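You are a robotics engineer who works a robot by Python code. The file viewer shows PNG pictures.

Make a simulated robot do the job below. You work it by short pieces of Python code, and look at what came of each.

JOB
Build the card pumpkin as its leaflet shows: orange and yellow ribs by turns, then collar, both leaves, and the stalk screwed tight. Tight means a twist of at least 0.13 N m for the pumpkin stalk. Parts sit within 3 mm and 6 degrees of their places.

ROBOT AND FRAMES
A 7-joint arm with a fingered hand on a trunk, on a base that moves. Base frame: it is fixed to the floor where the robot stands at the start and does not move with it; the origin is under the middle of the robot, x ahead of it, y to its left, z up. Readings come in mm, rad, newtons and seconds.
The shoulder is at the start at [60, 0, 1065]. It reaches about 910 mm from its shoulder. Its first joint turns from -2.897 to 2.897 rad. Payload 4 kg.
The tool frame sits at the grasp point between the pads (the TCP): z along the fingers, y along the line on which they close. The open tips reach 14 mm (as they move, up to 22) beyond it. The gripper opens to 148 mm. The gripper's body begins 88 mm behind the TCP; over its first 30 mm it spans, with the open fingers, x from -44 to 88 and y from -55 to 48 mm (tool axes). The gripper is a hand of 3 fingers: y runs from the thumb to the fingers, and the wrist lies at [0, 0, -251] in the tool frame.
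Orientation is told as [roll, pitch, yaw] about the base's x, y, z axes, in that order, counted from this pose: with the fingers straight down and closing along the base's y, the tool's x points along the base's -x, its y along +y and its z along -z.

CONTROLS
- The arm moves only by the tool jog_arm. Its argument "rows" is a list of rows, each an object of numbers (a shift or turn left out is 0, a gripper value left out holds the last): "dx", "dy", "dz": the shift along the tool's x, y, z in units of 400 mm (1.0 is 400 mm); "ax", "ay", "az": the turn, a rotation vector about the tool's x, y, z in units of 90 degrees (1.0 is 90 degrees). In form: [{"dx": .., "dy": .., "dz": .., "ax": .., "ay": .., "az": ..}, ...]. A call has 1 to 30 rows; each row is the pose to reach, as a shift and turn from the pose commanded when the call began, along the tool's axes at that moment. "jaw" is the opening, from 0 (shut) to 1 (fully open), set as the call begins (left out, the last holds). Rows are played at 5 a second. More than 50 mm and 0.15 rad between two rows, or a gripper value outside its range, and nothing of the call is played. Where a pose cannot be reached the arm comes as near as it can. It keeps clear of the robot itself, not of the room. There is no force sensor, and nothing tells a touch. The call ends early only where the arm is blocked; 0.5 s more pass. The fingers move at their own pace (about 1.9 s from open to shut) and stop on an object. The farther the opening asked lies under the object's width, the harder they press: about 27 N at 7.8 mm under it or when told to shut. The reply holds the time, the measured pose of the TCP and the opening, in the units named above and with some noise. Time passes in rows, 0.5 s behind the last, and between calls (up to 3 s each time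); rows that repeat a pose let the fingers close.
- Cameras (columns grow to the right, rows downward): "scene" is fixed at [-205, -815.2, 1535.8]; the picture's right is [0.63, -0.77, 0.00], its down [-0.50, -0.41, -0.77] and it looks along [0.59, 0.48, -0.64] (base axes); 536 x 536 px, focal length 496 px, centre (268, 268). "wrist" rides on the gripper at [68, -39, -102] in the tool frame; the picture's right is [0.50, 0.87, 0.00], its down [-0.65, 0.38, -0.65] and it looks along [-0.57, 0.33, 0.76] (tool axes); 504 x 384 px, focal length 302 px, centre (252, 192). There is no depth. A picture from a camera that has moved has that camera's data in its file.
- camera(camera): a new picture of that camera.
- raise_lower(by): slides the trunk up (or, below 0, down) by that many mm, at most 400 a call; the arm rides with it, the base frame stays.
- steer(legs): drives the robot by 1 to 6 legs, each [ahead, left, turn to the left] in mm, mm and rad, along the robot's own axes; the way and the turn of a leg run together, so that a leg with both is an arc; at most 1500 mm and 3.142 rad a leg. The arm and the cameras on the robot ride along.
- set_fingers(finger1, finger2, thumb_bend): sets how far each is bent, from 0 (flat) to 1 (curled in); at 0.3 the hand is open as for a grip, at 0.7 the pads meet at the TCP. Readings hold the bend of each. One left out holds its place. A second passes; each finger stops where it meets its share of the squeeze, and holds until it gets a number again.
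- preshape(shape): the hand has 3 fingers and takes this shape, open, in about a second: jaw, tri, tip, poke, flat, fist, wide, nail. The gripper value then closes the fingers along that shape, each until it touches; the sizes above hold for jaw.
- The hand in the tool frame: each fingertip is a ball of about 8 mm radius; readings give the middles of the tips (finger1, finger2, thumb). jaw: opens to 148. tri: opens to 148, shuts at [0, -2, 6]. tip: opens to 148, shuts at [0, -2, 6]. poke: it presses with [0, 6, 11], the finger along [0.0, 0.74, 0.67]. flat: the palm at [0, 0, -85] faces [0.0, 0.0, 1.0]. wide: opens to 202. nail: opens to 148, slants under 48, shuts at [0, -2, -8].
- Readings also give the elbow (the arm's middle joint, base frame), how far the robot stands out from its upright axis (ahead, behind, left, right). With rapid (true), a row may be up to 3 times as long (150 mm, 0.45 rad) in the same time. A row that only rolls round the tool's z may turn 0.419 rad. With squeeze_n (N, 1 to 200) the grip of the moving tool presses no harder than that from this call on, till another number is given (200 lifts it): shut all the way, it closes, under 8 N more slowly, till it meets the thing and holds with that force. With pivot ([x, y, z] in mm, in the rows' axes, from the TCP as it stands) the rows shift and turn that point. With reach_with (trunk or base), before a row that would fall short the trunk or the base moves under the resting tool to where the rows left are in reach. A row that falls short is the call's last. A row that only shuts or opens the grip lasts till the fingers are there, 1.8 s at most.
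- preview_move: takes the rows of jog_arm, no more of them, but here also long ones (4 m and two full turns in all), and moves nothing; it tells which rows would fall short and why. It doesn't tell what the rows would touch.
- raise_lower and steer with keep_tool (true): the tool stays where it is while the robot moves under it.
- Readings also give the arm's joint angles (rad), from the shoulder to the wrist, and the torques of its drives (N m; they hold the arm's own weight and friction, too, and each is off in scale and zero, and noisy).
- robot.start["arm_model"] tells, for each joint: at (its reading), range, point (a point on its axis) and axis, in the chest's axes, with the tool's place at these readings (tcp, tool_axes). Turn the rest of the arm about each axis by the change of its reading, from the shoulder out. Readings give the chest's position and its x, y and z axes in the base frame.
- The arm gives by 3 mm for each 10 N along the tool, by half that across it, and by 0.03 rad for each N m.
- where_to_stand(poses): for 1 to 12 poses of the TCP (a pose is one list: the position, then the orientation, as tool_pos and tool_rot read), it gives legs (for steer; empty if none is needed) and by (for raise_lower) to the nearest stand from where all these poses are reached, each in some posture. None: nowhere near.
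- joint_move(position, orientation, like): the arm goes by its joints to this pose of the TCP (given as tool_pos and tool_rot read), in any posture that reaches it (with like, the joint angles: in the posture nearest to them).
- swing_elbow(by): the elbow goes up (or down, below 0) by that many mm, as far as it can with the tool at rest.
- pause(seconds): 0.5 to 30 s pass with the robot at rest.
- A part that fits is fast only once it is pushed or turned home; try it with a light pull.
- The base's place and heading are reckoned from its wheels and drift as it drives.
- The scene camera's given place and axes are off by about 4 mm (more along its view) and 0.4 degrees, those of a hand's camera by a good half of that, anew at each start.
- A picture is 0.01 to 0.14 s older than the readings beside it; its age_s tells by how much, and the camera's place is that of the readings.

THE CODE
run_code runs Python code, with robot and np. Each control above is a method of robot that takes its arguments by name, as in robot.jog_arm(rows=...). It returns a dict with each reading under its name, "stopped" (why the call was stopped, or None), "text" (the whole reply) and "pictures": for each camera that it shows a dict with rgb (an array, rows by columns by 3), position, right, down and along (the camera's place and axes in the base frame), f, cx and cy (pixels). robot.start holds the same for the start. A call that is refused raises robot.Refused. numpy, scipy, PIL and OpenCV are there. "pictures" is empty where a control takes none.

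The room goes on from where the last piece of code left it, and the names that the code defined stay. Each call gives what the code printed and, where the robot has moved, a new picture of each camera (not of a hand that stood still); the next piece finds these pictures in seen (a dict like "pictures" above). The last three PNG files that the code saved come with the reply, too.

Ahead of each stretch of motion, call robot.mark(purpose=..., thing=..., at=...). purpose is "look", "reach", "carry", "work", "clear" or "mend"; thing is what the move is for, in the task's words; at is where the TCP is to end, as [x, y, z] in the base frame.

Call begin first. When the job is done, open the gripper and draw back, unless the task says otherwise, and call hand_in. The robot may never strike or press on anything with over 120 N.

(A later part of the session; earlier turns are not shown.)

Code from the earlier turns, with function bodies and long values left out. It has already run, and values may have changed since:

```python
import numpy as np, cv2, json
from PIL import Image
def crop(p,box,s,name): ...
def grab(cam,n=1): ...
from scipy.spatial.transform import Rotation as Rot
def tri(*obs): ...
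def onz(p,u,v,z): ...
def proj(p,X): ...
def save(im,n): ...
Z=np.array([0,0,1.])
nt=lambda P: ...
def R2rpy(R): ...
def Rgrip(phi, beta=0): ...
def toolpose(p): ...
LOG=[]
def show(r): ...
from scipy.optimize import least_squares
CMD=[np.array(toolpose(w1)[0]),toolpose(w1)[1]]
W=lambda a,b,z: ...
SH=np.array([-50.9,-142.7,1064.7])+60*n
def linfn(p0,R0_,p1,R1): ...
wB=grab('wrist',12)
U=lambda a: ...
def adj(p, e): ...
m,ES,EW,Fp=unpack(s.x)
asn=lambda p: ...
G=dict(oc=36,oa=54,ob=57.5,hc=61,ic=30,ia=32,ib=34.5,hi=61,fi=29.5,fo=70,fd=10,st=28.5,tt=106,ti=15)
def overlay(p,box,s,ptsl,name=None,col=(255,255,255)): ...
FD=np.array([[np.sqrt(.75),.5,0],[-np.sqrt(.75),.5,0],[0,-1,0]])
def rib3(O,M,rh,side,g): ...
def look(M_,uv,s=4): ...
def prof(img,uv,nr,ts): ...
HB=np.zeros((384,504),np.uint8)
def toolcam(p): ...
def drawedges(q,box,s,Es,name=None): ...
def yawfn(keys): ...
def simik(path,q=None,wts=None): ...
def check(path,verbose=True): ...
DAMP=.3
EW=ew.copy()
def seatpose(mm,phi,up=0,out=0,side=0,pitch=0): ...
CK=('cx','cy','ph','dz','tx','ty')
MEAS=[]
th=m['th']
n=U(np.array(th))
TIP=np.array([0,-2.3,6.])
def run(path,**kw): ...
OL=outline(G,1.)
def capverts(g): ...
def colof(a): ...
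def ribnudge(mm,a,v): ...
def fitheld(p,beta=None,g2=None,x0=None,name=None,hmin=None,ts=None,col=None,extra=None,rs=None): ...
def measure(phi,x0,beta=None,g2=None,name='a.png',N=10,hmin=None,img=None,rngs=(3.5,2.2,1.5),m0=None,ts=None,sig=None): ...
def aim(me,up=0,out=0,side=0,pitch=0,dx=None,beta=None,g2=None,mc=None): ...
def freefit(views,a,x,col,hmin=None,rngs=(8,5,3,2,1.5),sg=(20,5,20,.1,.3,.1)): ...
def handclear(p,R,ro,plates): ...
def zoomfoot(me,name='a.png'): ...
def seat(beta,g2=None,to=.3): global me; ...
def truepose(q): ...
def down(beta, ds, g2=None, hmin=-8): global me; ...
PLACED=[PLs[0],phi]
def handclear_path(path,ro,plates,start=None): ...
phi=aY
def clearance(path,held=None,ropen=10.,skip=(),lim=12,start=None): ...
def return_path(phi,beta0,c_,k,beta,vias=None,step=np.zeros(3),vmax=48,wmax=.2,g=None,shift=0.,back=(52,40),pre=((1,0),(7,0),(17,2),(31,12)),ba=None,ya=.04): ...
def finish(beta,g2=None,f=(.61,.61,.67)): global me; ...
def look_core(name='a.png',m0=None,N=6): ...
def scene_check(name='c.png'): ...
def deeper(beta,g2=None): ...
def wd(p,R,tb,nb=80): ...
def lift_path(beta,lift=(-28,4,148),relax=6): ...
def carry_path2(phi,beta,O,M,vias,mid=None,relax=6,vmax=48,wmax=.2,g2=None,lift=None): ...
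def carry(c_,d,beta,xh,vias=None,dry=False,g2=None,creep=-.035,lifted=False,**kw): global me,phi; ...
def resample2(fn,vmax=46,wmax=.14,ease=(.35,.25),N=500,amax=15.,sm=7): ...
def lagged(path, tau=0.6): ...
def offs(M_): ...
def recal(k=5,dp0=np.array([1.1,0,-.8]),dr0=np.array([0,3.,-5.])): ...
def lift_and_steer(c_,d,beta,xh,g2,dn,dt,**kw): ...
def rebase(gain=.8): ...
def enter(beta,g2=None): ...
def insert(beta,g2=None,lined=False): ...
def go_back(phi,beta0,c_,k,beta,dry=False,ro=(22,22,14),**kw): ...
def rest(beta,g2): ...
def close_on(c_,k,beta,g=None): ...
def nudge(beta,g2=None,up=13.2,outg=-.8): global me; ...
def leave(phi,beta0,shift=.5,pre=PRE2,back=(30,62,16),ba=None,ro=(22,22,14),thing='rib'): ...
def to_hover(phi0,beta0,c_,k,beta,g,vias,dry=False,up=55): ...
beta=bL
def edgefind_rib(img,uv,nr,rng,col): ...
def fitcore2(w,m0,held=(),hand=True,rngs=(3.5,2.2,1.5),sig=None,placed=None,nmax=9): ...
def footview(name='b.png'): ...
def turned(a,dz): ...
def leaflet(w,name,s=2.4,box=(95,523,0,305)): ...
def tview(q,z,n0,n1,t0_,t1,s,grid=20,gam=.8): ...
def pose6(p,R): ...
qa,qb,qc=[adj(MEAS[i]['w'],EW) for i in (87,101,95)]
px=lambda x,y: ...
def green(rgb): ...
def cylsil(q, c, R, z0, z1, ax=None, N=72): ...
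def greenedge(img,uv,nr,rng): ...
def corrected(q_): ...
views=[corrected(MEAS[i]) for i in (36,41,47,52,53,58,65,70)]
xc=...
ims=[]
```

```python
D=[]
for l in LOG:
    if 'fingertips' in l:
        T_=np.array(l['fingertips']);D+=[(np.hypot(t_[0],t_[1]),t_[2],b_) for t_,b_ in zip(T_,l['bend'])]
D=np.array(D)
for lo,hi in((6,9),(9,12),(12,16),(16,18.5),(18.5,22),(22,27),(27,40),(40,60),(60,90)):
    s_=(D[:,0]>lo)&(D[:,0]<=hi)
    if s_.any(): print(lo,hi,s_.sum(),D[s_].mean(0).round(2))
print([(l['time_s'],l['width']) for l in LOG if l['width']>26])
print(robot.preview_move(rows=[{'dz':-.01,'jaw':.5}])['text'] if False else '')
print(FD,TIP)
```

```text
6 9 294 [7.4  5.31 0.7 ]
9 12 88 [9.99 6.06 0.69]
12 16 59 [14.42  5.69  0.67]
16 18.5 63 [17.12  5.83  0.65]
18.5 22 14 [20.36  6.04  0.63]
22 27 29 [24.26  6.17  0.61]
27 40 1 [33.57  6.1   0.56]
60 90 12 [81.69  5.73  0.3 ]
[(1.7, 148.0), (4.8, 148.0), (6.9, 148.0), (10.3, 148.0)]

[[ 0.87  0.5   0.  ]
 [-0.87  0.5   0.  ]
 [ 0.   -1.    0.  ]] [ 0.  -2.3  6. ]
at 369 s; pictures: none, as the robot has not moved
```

```python
COL=np.array([730.3,234.4]);D2R=np.pi/180
p0,R=CMD[0].copy(),CMD[1].copy();e=U(np.array(phi));y=-np.cross(Z,e);b=p0+y*.2
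P_=[(b+e*o+Z*u,R) for o,u in ((.5,0),(4,0),(11,1),(21,4),(33,13))]
keys=[(P_[-1][0],phi,beta),(b+e*72+Z*46,phi+.1,np.radians(-28)),(W(552,85,992),th+20*D2R,0.)]
fn=yawfn(keys);r0=Rot.from_matrix(fn(0)[1].T@R).as_rotvec()
path=P_+resample2(lambda x:(fn(x)[0],fn(x)[1]@Rot.from_rotvec(r0*(1-x)**2).as_matrix()),vmax=40,wmax=.2,ease=(.5,.25))
cl=clearance(path,ropen=(19,16,16.5),lim=20);print(handclear_path(path[:7],(19,16,16.5),[seatpose(m,phi+a,up=-.6) for a in(np.pi/8,-np.pi/8,0)]))
print(check(path),np.array(simik(path)).round(2)[::3])
clearance([(path[-1][0]+W(-13,431,0),path[-1][1])],ropen=20,start=path[-1],lim=60)
```

```text
clearances {'hand-P268': (0.6, 1), 'hand-P313': (6.4, 1), 'hand-P291': (1.6, 2)}
[[ 6.5  0.7  1.6]
 [ 7.4  1.4  1.6]
 [ 9.8  4.   1.8]
 [14.4  9.2  5.1]
 [23.  18.2 13.2]
 [36.5 32.  27.2]
 [55.7 50.9 46.5]]
17 rows: every row is in reach | sim end [-0.87  0.9  -0.35  1.06  0.29  1.23  1.77]
True [[-0.78  1.   -0.15  1.29  1.22  0.91  2.7 ]
 [-0.75  0.98 -0.16  1.33  1.22  0.93  2.66]
 [-0.84  0.9  -0.33  1.24  0.93  1.08  2.88]
 [-0.89  0.97 -0.44  0.97  0.58  1.33  2.72]
 [-0.9   0.94 -0.42  1.    0.38  1.3   2.23]
 [-0.87  0.9  -0.36  1.06  0.3   1.23  1.82]]
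clearances {'hand-P43': (59.9, 1), 'hand-P21': (50.1, 1), 'hand-P358': (48.7, 1), 'hand-P336': (47.2, 1), 'hand-P313': (53.1, 1)}
at 369 s; pictures: scene, wrist
```

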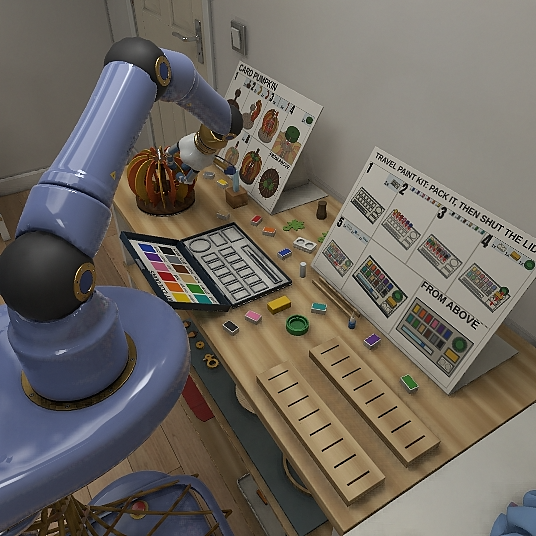

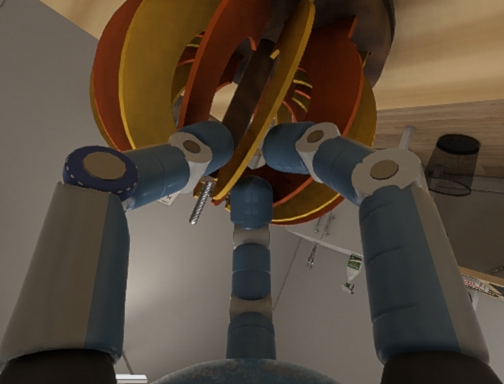

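```python
keys=[(P_[-1][0],phi,beta),(b+e*72+Z*46,phi+.3,np.radians(-30)),(W(552,85,992),th+20*D2R,0.)]
fn=yawfn(keys);r0=Rot.from_matrix(fn(0)[1].T@R).as_rotvec()
path=P_+resample2(lambda x:(fn(x)[0],fn(x)[1]@Rot.from_rotvec(r0*(1-x)**2).as_matrix()),vmax=40,wmax=.2,ease=(.5,.25))
cl=clearance(path[4:],ropen=(19,16,16.5),lim=20,start=path[3]);print(simik(path)[:,6].max())
if check(path):
    robot.mark(purpose='clear',thing='yellow rib',at=path[-1][0].tolist());r=run(path)
    s=grab('scene',8);q=asn(s);q['rgb']=(255*(q['rgb']/255.)**.7).astype(np.uint8);box=(120,135,210,225)
    pts=[rib3(*seatpose(m,a,up=-1),OL[::3],np.zeros(len(OL[::3])),G) for a in PLACED[-2:]]
    save(np.hstack([overlay(q,box,6,pts,None,[(0,255,0),(0,200,255)]),overlay(q,box,6,[])]),'a.png')
```

```text
clearances {'hand-P268': (17.0, 1), 'hand-P291': (11.9, 1)}
2.778003245897013
17 rows: every row is in reach | sim end [-0.88  0.9  -0.38  1.06  0.31  1.23  1.76]
at 373 s; pictures: scene, wrist, a.png
```

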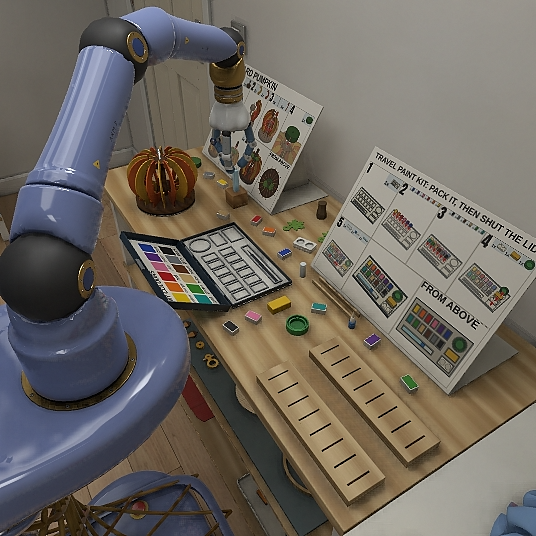

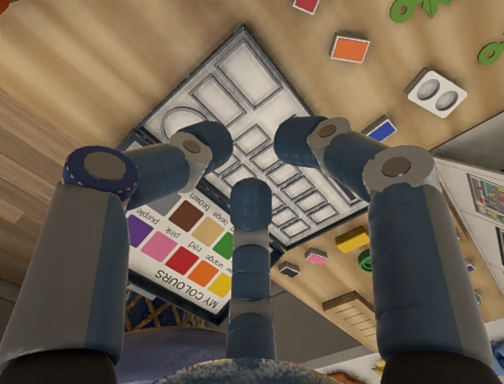

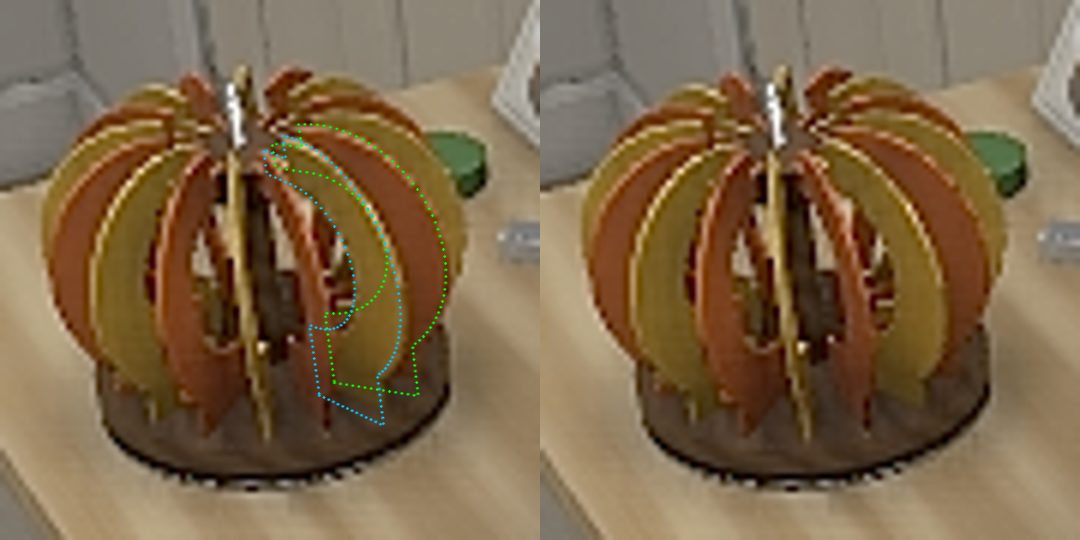

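```python
wM=grab('wrist',8)
q=adj(MEAS[-1]['w'],EW);print('basket foot',[nt(onz(q,u,v,0)).round() for u,v in((455,140),(440,143),(478,145))],'leg',nt(onz(q,410,129,0)).round())
q=adj(MEAS[101]['w'],EW);print('basket foot',nt(onz(q,45,190,0)).round())
crop(MEAS[-1]['w'],(360,90,504,220),6,'a.png')
```

```text
basket foot [array([-1208.,   861.,     0.]), array([-1246.,   952.,     0.]), array([-1268.,   762.,     0.])] leg [-1067.  1064.     0.]
basket foot [-1385.  1015.     0.]
at 373 s; pictures: a.png
```

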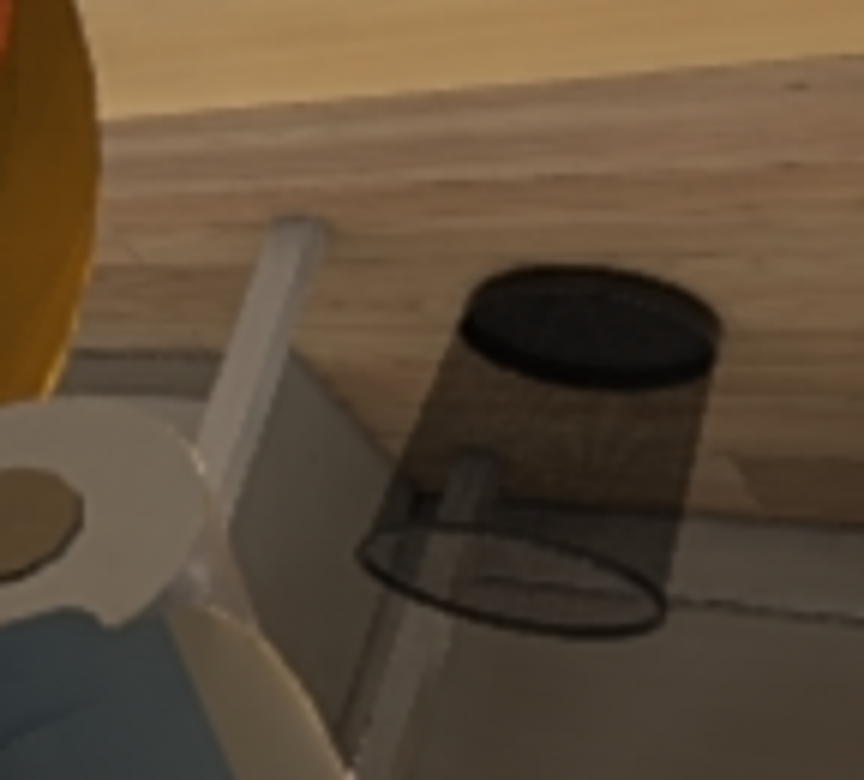

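```python
def steer_legs(L):
    global SH
    l=LOG[-1];x0_,y0_,h0=l['robot x, y, heading'];legs=[]
    for dn,dt in L:
        v=Rot.from_rotvec([0,0,-h0]).apply(W(dn,dt,0));legs.append([float(v[0]),float(v[1]),0.])
    r=robot.steer(legs=legs);show(r);x1,y1,h1=r['robot x, y, heading']
    Rz=Rot.from_rotvec([0,0,h1-h0]).as_matrix();CMD[0]=Rz@(CMD[0]-[x0_,y0_,0])+[x1,y1,0];CMD[1]=Rz@CMD[1]
    SH=np.array(r['chest position'])+60*n;print('base',nt([x1,y1,0]),h1)
    if r['stopped']: print(r['text'])
    return r
robot.mark(purpose='reach',thing='collar',at=[730.3,234.4,816.5])
r=steer_legs([(-14,120),(0,311)]);rebase()
wN=grab('wrist',8);q=adj(wN,EW);print(nt(CMD[0]),proj(q,np.r_[COL,814]))
```

```text
t 376.5 stopped None pos [683.7, 304.4, 992.3] rot [0.001, -0.005, -3.136] w 17.7 q [-0.89, 0.913, -0.401, 1.04, 0.333, 1.25, 1.754] chest [68.2, 113.6, 1134.5]
base [ 21.49 132.09   0.  ] -0.336
rebase [ 2.16 -0.52  0.3 ] [ 2.01 -0.17  0.33] [-1.02  5.    3.01] [-1.77  3.84  3.52]
[541.22 516.39 992.25] [349.1   43.39]
at 377 s; pictures: scene, wrist
```

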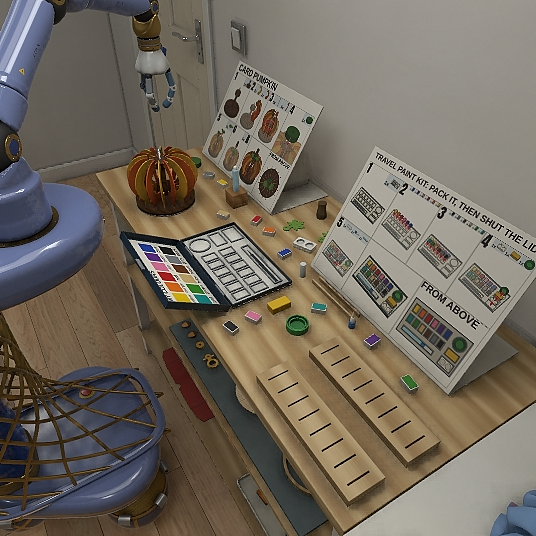

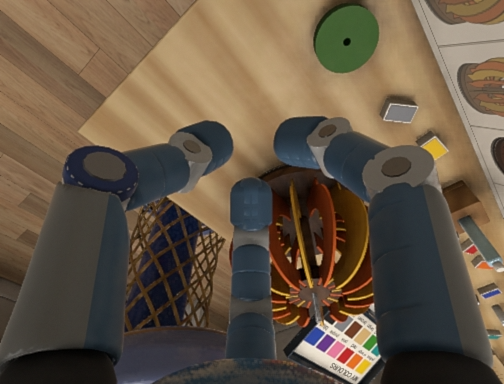

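```python
def fitcollar(w,x0,free=(0,1),rngs=(8,5,3,2),block=None,name=None,R0=26.9):
    # x: centre x, y, z of underside ; upright
    q=adj(w,EW);x=np.array(x0,float);free=list(free)
    for rng in rngs:
        a,near,uv,nr=cylsil(q,x,R0,0,14);off=greenedge(q['rgb'],uv,nr,rng);ok=np.isfinite(off)&(uv[:,0]<499)&(uv[:,1]>5)
        if block is not None: ok&=look(block,uv,1)==0
        a,near,nr,uv=a[ok],near[ok],nr[ok],(uv+nr*off[:,None])[ok]
        def f(v):
            y=x.copy();y[free]=v;return ((proj(q,y+np.c_[R0*np.cos(a),R0*np.sin(a),np.where(near,0,14)])-uv)*nr).sum(1)
        s=least_squares(f,x[free],loss='cauchy',f_scale=.7 if rng<4 else 3);x[free]=s.x
    print('collar',x.round(2),len(a),np.median(np.abs(s.fun)).round(2));return x
xc=fitcollar(wN,np.r_[COL,800]);fitcollar(wN,xc,free=(0,1,2))
mc,draw,nv=fitcore2(wN,m,[],rngs=(6,4,2.2,1.5));print(np.array([mc[k]-m[k] for k in CK])*[1,1,1e3,1,1e3,1e3],nv);drawedges(wN,(220,150,400,340),5,draw,'a.png')
print(toolpose(wN)[0]-CMD[0])
```

```text
collar [730.28 236.77 800.  ] 64 0.09
collar [730.25 236.65 799.7 ] 64 0.08
[0. 0. 0. 0. 0. 0.] {}
[0.34 0.1  0.08]
at 377 s; pictures: a.png
```

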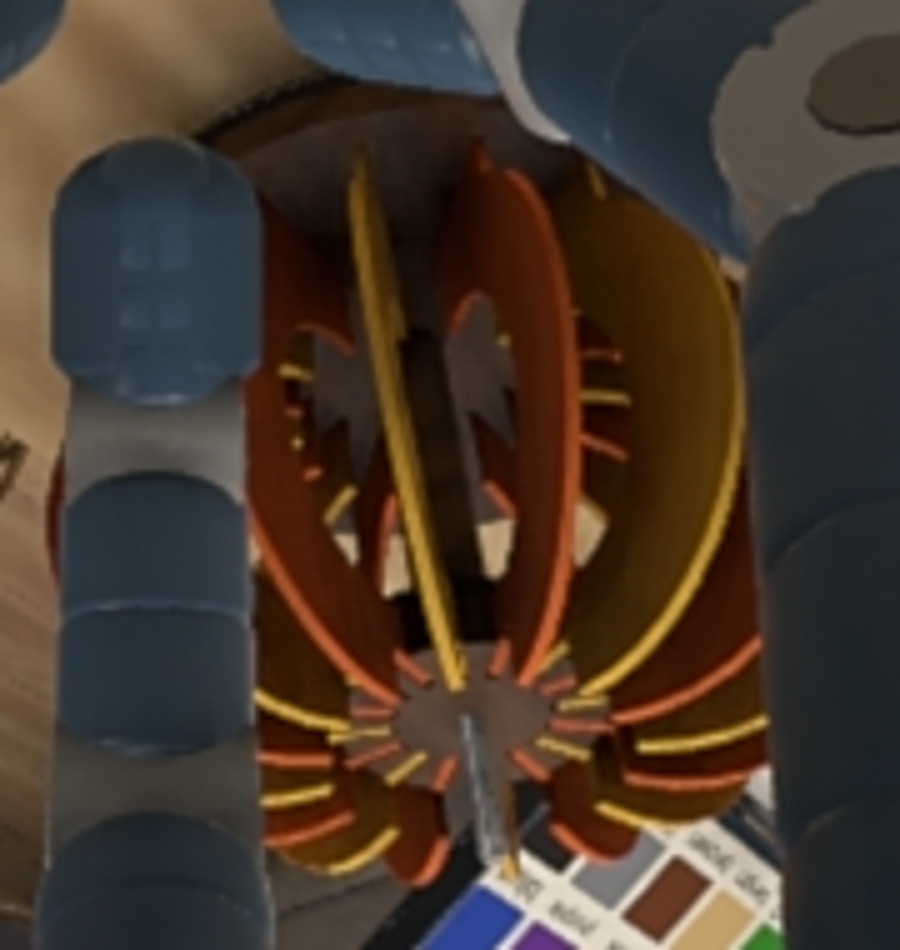

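```python
import inspect
w=grab('wrist',6);sc=grab('scene',6)
crop(w,(0,0,504,384),2,'a.png');crop(sc,(0,0,536,536),2,'b.png')
leaflet(wB,'c.png')
print(LOG[-1]);print(xc, m)
```

```text
{'stopped': None, 'text': 'time_s: 376.5\ntool_pos: [683.7, 304.4, 992.3]\ntool_rot: [0.001, -0.005, -3.136]\nwidth: 17.7\nshape: fingers\nbend: [0.63, 0.65, 0.65]\nfingertips: [[16.8, 10.2, 5.4], [-15.4, 8.4, 6.3], [-0.1, -17.7, 5.9]]\njoint angles: [-0.89, 0.913, -0.401, 1.04, 0.333, 1.25, 1.754]\njoint torques: [0.2, -18.88, -1.31, -5.25, 0.12, -0.03, -0.02]\nelbow: [374.9, 233.2, 1314.5]\ntrunk travel left (down, up): [-569.0, 21.0]\nrobot x, y, heading: [64.6, 117.2, -0.336]\nstands out: [597.0, 309.0, 469.0, 322.0]\nchest position: [68.2, 113.6, 1134.5]\nchest axes: [[0.9436, -0.331, -0.0003], [0.331, 0.9436, 0.0001], [0.0003, -0.0002, 1.0]]', 'time_s': 376.5, 'tool_pos': [683.7, 304.4, 992.3], 'tool_rot': [0.001, -0.005, -3.136], 'width': 17.7, 'shape': 'fingers', 'bend': [0.63, 0.65, 0.65], 'fingertips': [[16.8, 10.2, 5.4], [-15.4, 8.4, 6.3], [-0.1, -17.7, 5.9]], 'joint angles': [-0.89, 0.913, -0.401, 1.04, 0.333, 1.25, 1.754], 'joint torques': [0.2, -18.88, -1.31, -5.25, 0.12, -0.03, -0.02], 'elbow': [374.9, 233.2, 1314.5], 'trunk travel left (down, up)': [-569.0, 21.0], 'robot x, y, heading': [64.6, 117.2, -0.336], 'stands out': [597.0, 309.0, 469.0, 322.0], 'chest position': [68.2, 113.6, 1134.5], 'chest axes': [[0.9436, -0.331, -0.0003], [0.331, 0.9436, 0.0001], [0.0003, -0.0002, 1.0]]}
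[730.28 236.77 800.  ] {'th': np.float64(-0.3424849775725015), 'zt': np.float64(799.6887106305602), 'zr': np.float64(817.9989548735113), 'nO': np.float64(392.3818856273316), 'nY': np.float64(509.05923162349507), 't0': np.float64(-369.07310461275443), 'hw': np.float64(34.86332308923306), 'he': np.float64(20.382274915638895), 'pitch': np.float64(31.976806049516096), 'fl': np.float64(20.500246182213758), 'cx': np.float64(535.830699158706), 'cy': np.float64(139.5566773864606), 'ph': np.float64(3.556262107779403), 'ro': np.float64(71.94108640786493), 'ri': np.float64(30.301990102250144), 'zd': np.float64(822.1326527048028), 'zh': np.float64(928.1980997956083), 'rh': np.float64(16.20063896605218), 'rho': np.float64(27.997243139532493), 'zr2': np.float64(956.6980997956083), 'Rd': np.float64(80.0002340329294), 'rp': 8.5, 'hh': 12.0, 'sw': 2.6, 'rrod': 2.5, 'tx': 0.0, 'ty': 0.0, 'dz': 0.0}
at 377 s; pictures: a.png, b.png, c.png
```

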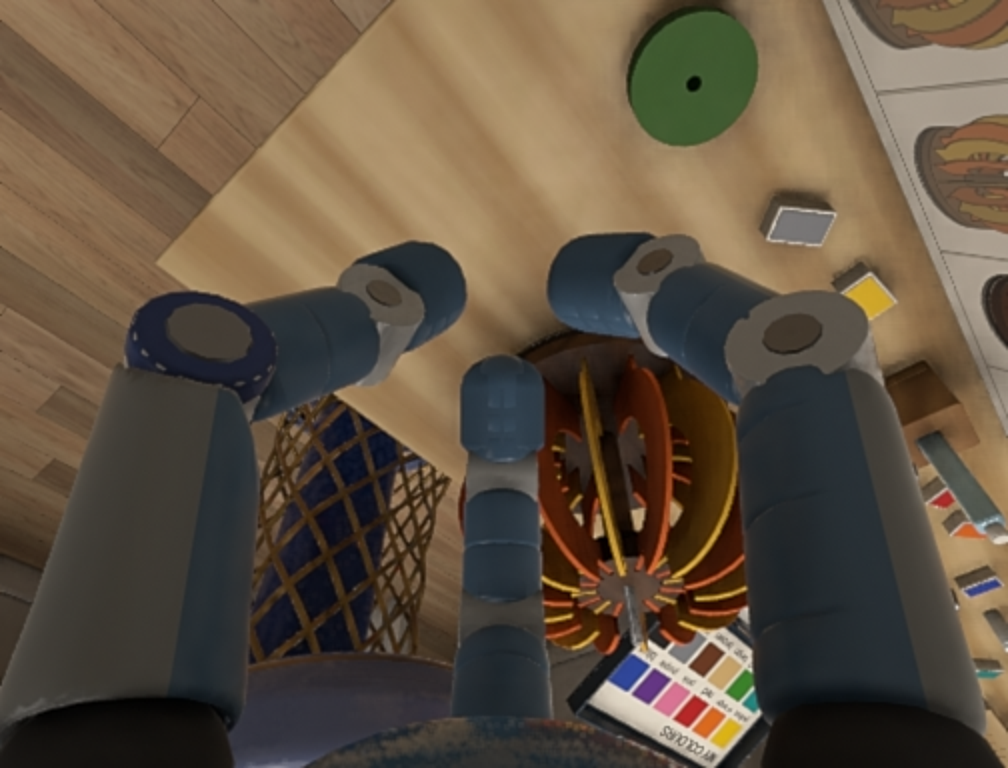

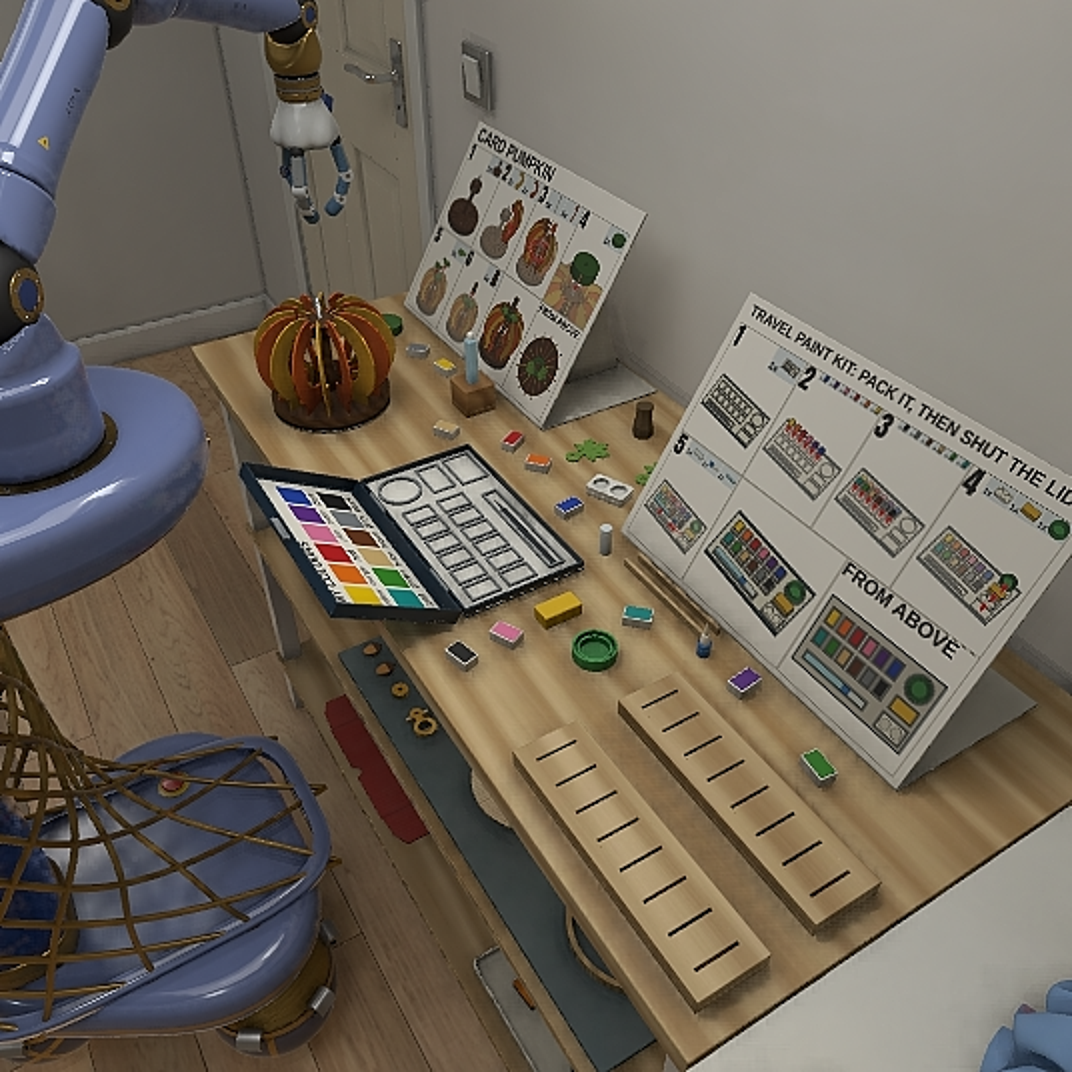

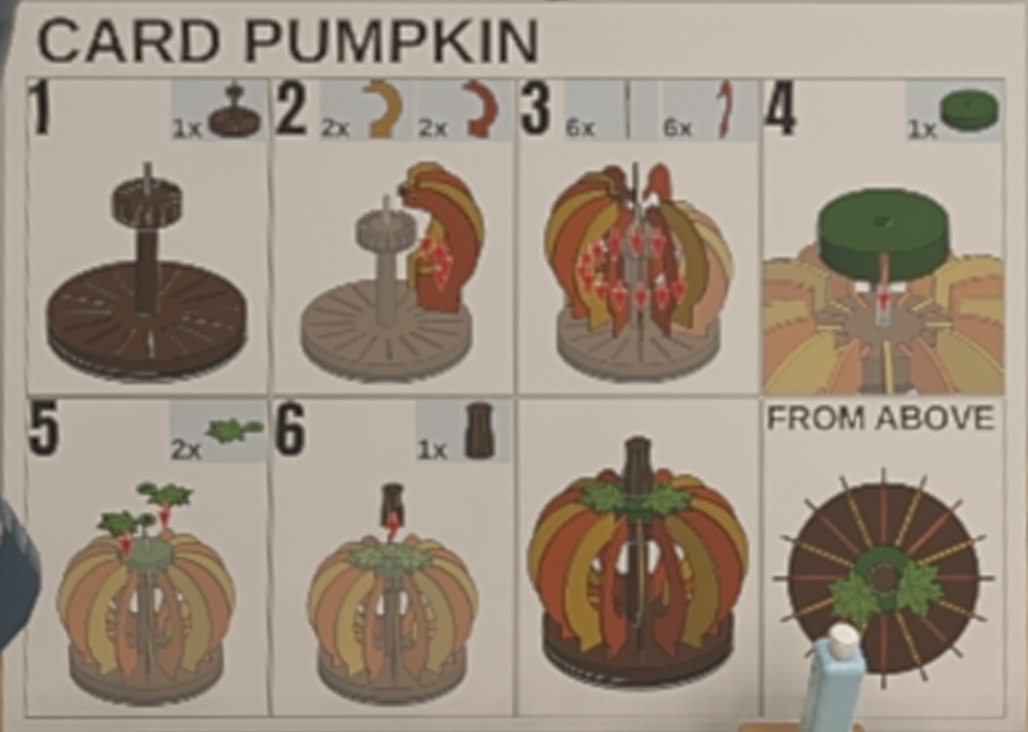

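```python
def pumpkin_pts(mm,step=2):
    L=[]
    for a in PLACED:
        O,M=seatpose(mm,a+mm['ph']-m['ph']);L.append(rib3(O,M,OL[::step],np.zeros(len(OL[::step])),G))
    aa=np.linspace(0,2*np.pi,40);L.append(np.c_[mm['cx']+2.5*np.cos(aa),mm['cy']+2.5*np.sin(aa),0*aa+mm['zr2']+mm['dz']]);L.append(np.c_[mm['cx']+2.5*np.cos(aa),mm['cy']+2.5*np.sin(aa),0*aa+mm['zh']+mm['dz']])
    return L
wP=w;q=adj(w,EW)
mm=dict(m);mm['cy']+=2.4
overlay(q,(260,230,380,340),8,[P[P[:,2]>925] for P in pumpkin_pts(mm,3)],'a.png')
crop(w,(260,230,380,340),8,'b.png')
print(OL[OL[:,1]>100][::3].round(1))
ph=lambda d:th+d*D2R
pc=np.r_[xc[:2],0]
path=resample2(yawfn([(CMD[0],ph(20),0),(pc+[-8,10,915],ph(85),0),(pc+[0,0,872],ph(100),0)]))
check(path);clearance(lagged(path),ropen=44)
```

```text
[[ 76.3 100.5]
 [ 74.1 102.9]
 [ 71.9 105. ]
 [ 69.5 107.1]
 [ 67.1 109. ]
 [ 64.5 110.7]
 [ 61.9 112.3]
 [ 59.2 113.7]
 [ 56.4 114.9]
 [ 53.6 115.9]
 [ 50.7 116.8]
 [ 47.8 117.5]
 [ 44.8 117.9]
 [ 41.9 118.2]
 [ 38.9 118.3]
 [ 35.9 118.2]
 [ 32.9 117.9]
 [ 30.  117.4]
 [ 29.  115.1]
 [ 29.  111.8]
 [ 29.  108.6]
 [ 27.9 106.4]
 [ 24.7 106.4]
 [ 21.5 106.4]
 [ 18.3 106.4]
 [ 15.1 106.4]
 [ 15.1 103.2]
 [ 15.1 100. ]]
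13 rows: every row is in reach | sim end [-0.62  1.13 -0.11  0.93  0.11  1.08  0.35]
clearances {'hand-table': (7.4, 15)}
at 377 s; pictures: scene, wrist, a.png, b.png
```

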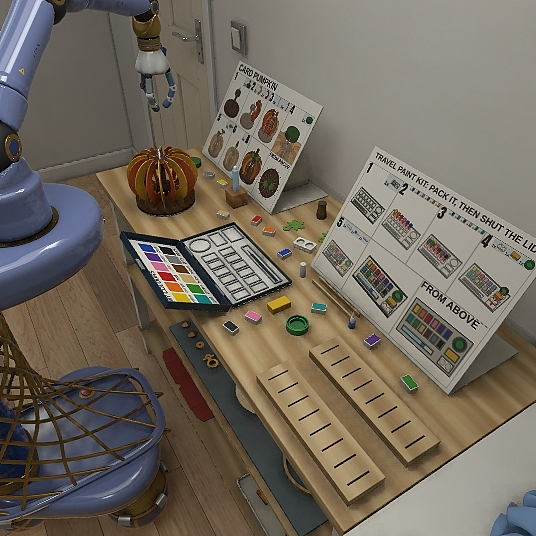

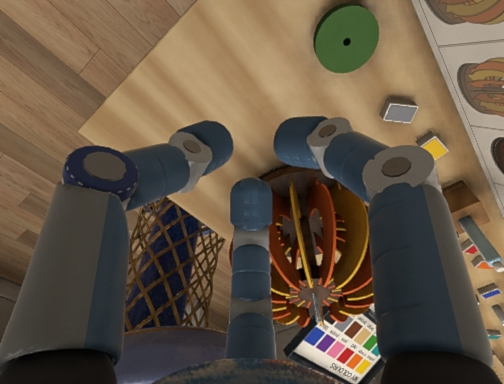

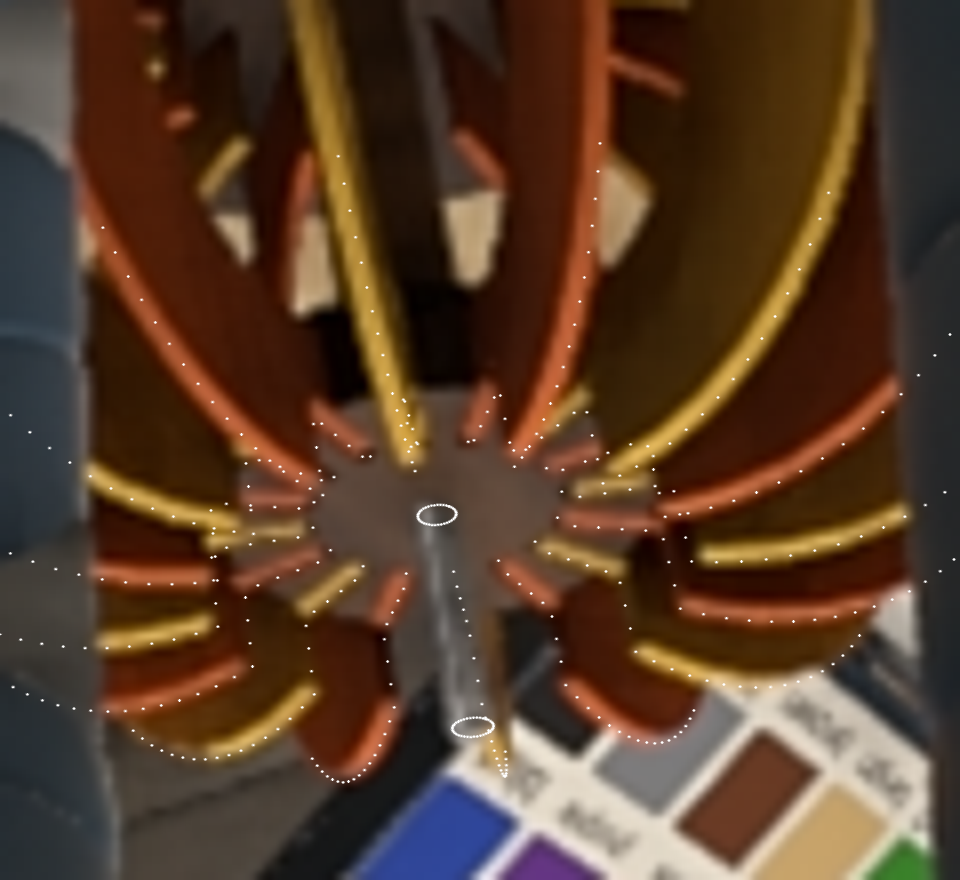

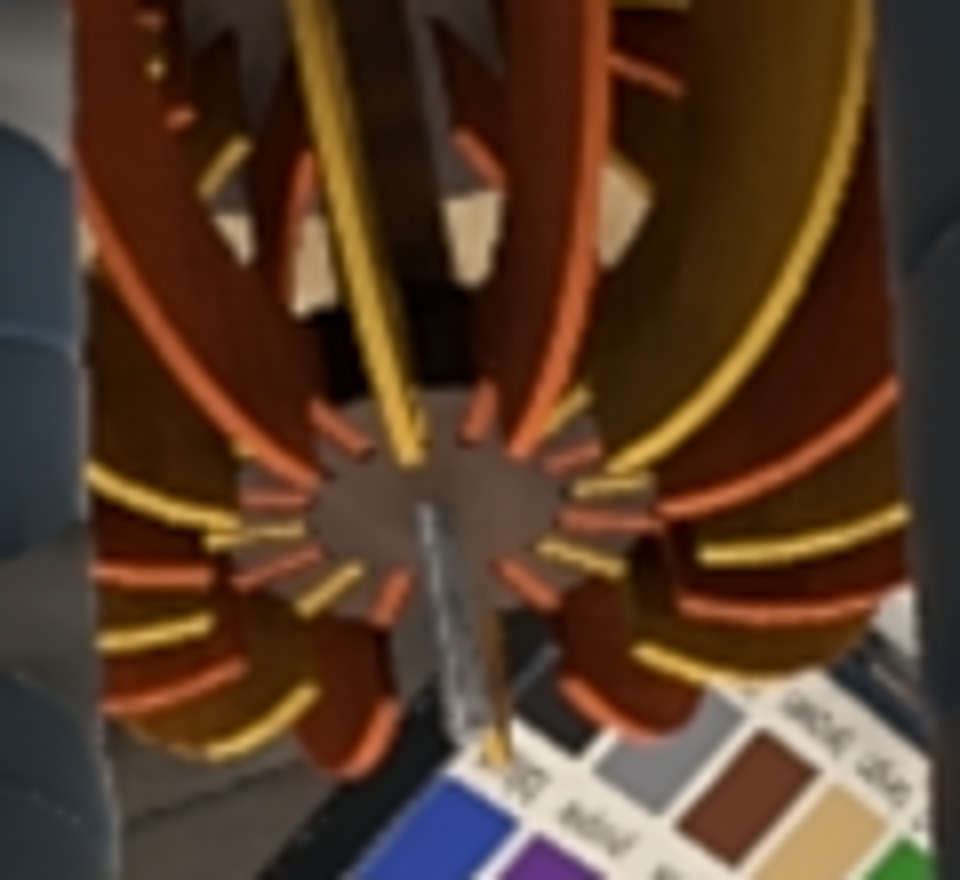

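```python
robot.mark(purpose='reach',thing='collar',at=[float(xc[0]),float(xc[1]),817.])
r=run(path,jaw=72/148);print(r['text'])
w=grab('wrist',8);wC0=w
xc1=fitcollar(w,xc,free=(0,1));xc2=fitcollar(w,xc,free=(0,1,2));print(toolpose(w)[0],toolpose(w)[0]-CMD[0])
crop(w,(0,0,504,384),2,'a.png')
```

```text
time_s: 379.5
tool_pos: [730.1, 236.8, 871.9]
tool_rot: [-0.004, 0.004, -1.737]
width: 71.2
shape: jaw
bend: [0.51, 0.51, 0.51]
fingertips: [[38.4, 21.7, 5.5], [-37.3, 22.6, 5.2], [0.3, -44.0, 6.1]]
joint angles: [-0.607, 1.14, -0.098, 0.922, 0.105, 1.087, 0.346]
joint torques: [0.73, -20.4, -0.22, -5.23, 0.1, 0.0, 0.0]
elbow: [433.3, 178.8, 1243.2]
joints allow a turn about the tool's z of: [2.967, -3.665]
trunk travel left (down, up): [-569.0, 21.0]
robot x, y, heading: [64.6, 116.9, -0.336]
stands out: [642.0, 309.0, 421.0, 323.0]
chest position: [68.0, 113.6, 1134.5]
chest axes: [[0.9437, -0.3309, -0.0002], [0.3309, 0.9437, -0.0001], [0.0002, 0.0, 1.0]]
collar [731.28 238.29 800.  ] 71 0.17
collar [731.2  238.53 800.61] 72 0.06
[730.83 238.37 872.4 ] [0.55 1.6  0.4 ]
at 380 s; pictures: scene, wrist, a.png
```

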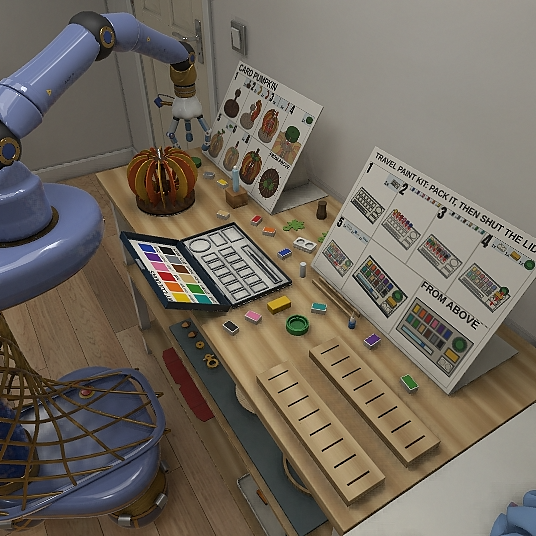

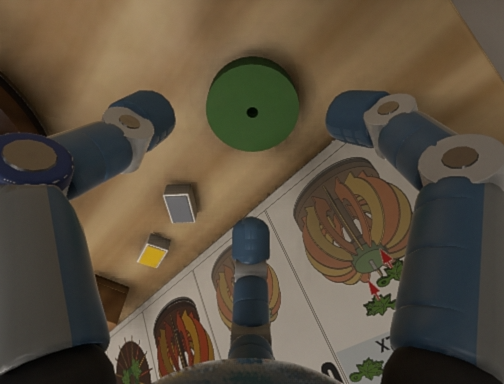

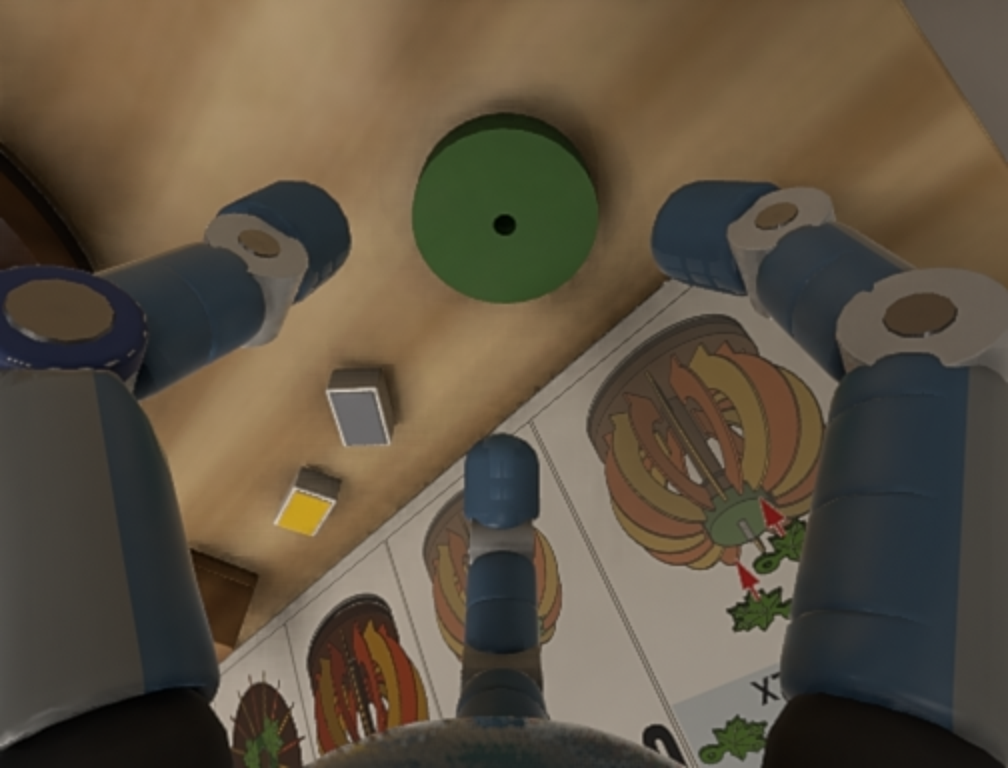

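```python
p0=toolpose(w)[0];tg=CMD[0]+np.r_[(xc2[:2]-p0[:2])*.8,xc2[2]+16.8-p0[2]]
path=resample2(linfn(CMD[0],CMD[1],tg,CMD[1]),vmax=30)
r=run(path);w=grab('wrist',6);x=fitcollar(w,xc2,free=(0,1,2));p,R=toolpose(w);print(p-x,r['tool_pos'])
if np.abs((p-x)[:2]).max()<2.5 and 15.3<(p-x)[2]<18.3:
    r=robot.jog_arm(rows=[{}],jaw=0,squeeze_n=12);show(r);print(r['fingertips'])
    w=grab('wrist',8);x=fitcollar(w,x,free=(0,1,2));p,R=toolpose(w);print(p-x)
crop(w,(126,60,378,252),4,'a.png')
```

```text
collar [730.89 237.58 799.58] 65 0.11
[ 0.73 -0.99 17.07] [731.3, 235.7, 817.4]
t 382.1 stopped None pos [731.4, 235.8, 817.5] rot [-0.004, 0.004, -1.738] w 43.4 q [-0.602, 1.244, -0.091, 0.887, 0.106, 1.016, 0.347] chest [68.0, 113.7, 1134.5]
[[27.7, 16.2, 6.6], [-29.2, 16.8, 5.6], [-0.4, -29.9, 6.3]]
collar [733.27 234.87 800.  ] 55 0.12
[-1.53  1.84 16.77]
at 382 s; pictures: scene, wrist, a.png
```

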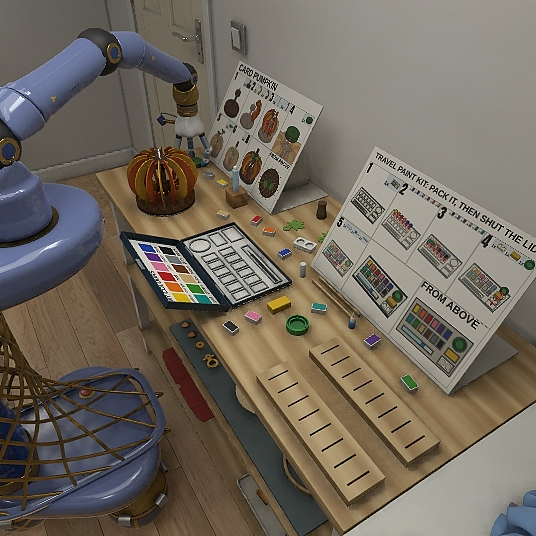

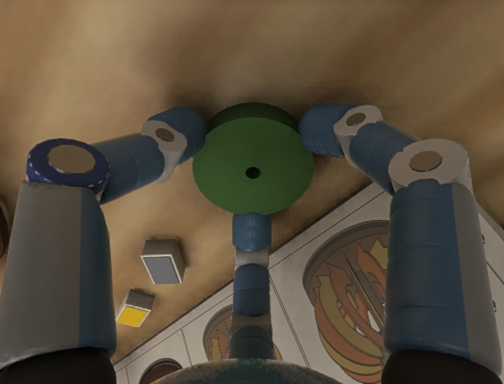

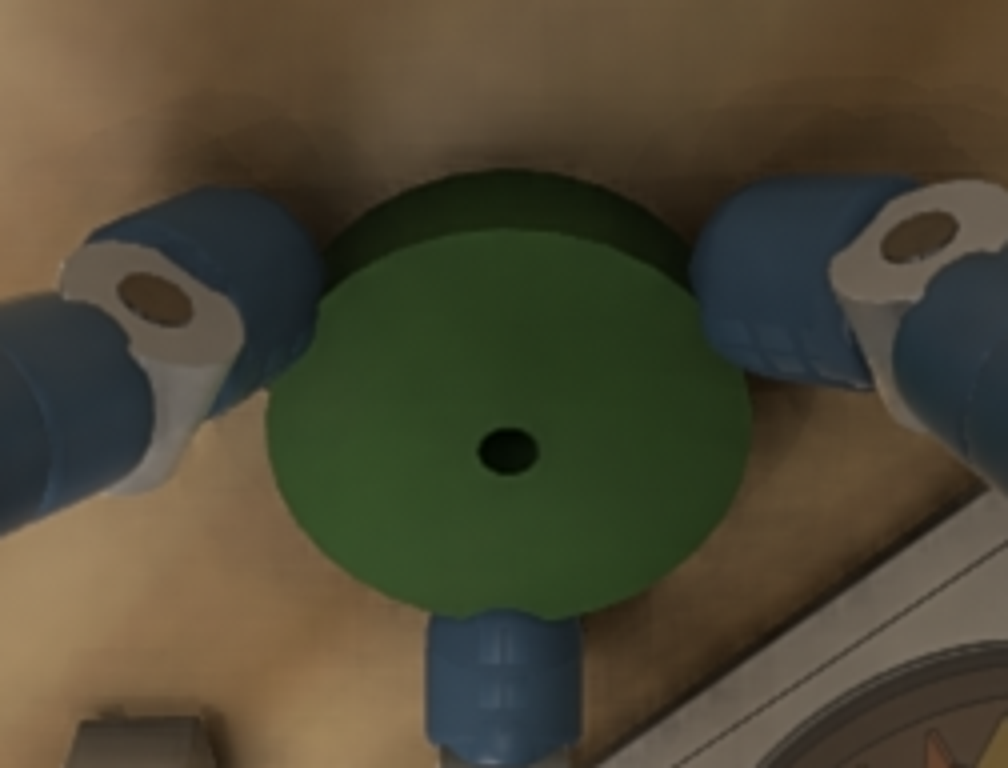

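```python
qt=toolcam(w);p,R=toolpose(w);xt=R.T@(x-p);print(xt)
ft=np.array(r['fingertips']);L=[]
for c in ft:
    d=c-qt['position'];d/=np.linalg.norm(d);e1=np.cross(d,Z);e1/=np.linalg.norm(e1);e2=np.cross(d,e1);aa=np.linspace(0,2*np.pi,40)
    L.append(c+8*(np.cos(aa)[:,None]*e1+np.sin(aa)[:,None]*e2));print(np.linalg.norm((c-xt)[:2]))
aa=np.linspace(0,2*np.pi,90)
for rr,zz in ((26.9,0),(26.9,-14),(3.5,-14)): L.append(xt+np.c_[rr*np.cos(aa),rr*np.sin(aa),0*aa+zz])
overlay(qt,(146,80,358,262),5,L,'a.png')
print(r['text'])
```

```text
[-1.6   1.89 16.76]
32.60974023105027
31.36577905015151
31.81513398616242
time_s: 382.1
tool_pos: [731.4, 235.8, 817.5]
tool_rot: [-0.004, 0.004, -1.738]
width: 43.4
shape: jaw
bend: [0.57, 0.56, 0.59]
fingertips: [[27.7, 16.2, 6.6], [-29.2, 16.8, 5.6], [-0.4, -29.9, 6.3]]
joint angles: [-0.602, 1.244, -0.091, 0.887, 0.106, 1.016, 0.347]
joint torques: [0.57, -19.78, 0.03, -5.69, 0.03, -0.01, -0.02]
elbow: [439.9, 179.1, 1206.8]
joints allow a turn about the tool's z of: [2.967, -3.665]
trunk travel left (down, up): [-569.0, 21.0]
robot x, y, heading: [64.6, 116.9, -0.336]
stands out: [642.0, 309.0, 421.0, 323.0]
chest position: [68.0, 113.7, 1134.5]
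chest axes: [[0.9437, -0.3309, -0.0001], [0.3309, 0.9437, -0.0002], [0.0002, 0.0001, 1.0]]
at 382 s; pictures: a.png
```

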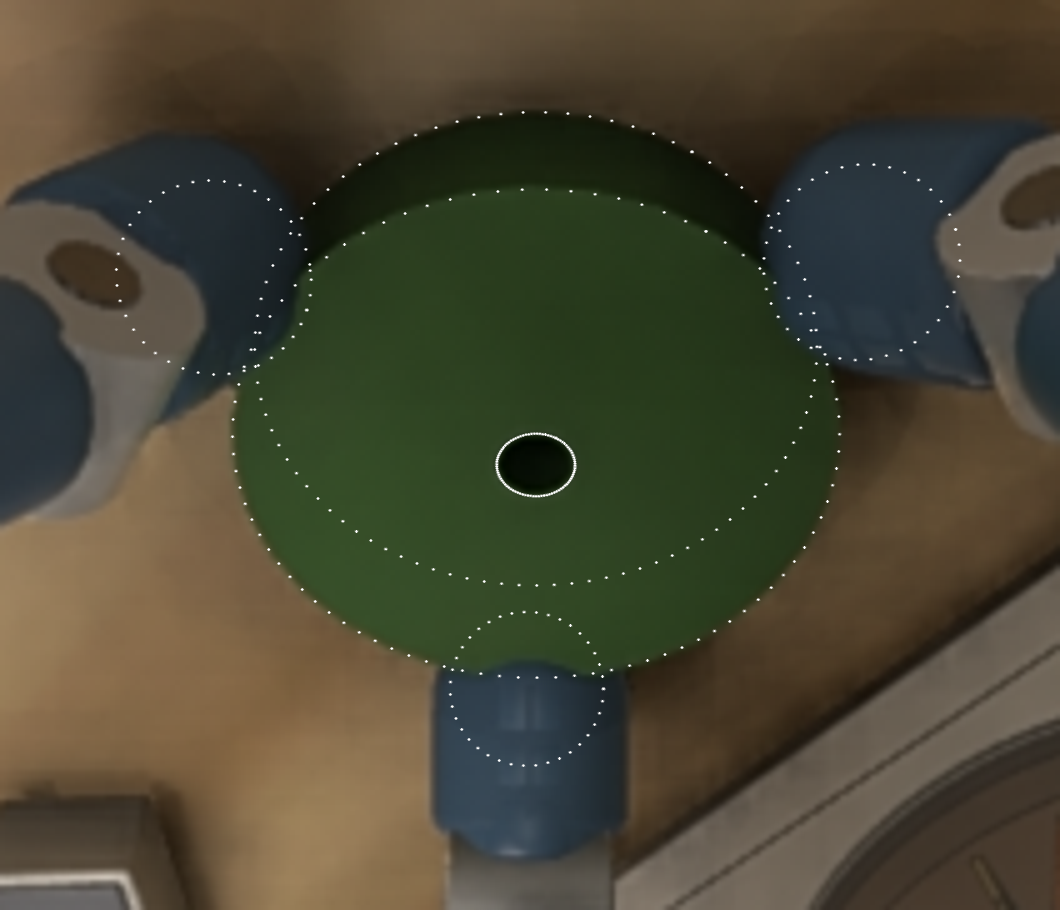

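```python
mP=dict(m);mP['cy']+=2.4;mP['cx']+=0.
R1=Rgrip(ph(125));top=np.array([mP['cx'],mP['cy'],956.7+68])-R1@xt
p0=CMD[0].copy()
path=resample2(yawfn([(p0,ph(100),0),(p0+[0,0,35],ph(100),0),(p0+(top-p0)*[.2,.2,.62],ph(108),0),(p0+(top-p0)*[.62,.62,.95],ph(119),0),(top,ph(125),0)]))
ok=check(path);clearance(lagged(path),ropen=32)
print([np.r_[np.linalg.norm((p-top)[:2]),p[2]].round() for p,_ in path])
if ok:
    robot.mark(purpose='carry',thing='collar',at=[float(top[0]),float(top[1]),953.])
    r=run(path);show(r);w=grab('wrist',8);wC1=w;crop(w,(0,0,504,384),2,'a.png')
```

```text
11 rows: every row is in reach | sim end [-0.49  0.28 -0.04  1.91  0.01  0.96 -0.16]
clearances {'hand-table': (-45.5, 1)}
[array([218., 832.]), array([217., 860.]), array([206., 899.]), array([187., 937.]), array([162., 972.]), array([ 132., 1003.]), array([  97., 1025.]), array([  61., 1035.]), array([  31., 1040.]), array([  10., 1041.]), array([   0., 1041.])]
t 385.0 stopped None pos [534.1, 143.5, 1040.9] rot [-0.001, 0.001, -1.3] w 44.9 q [-0.473, 0.279, -0.023, 1.904, 0.009, 0.958, -0.161] chest [67.8, 113.7, 1134.5]
at 385 s; pictures: scene, wrist, a.png
```

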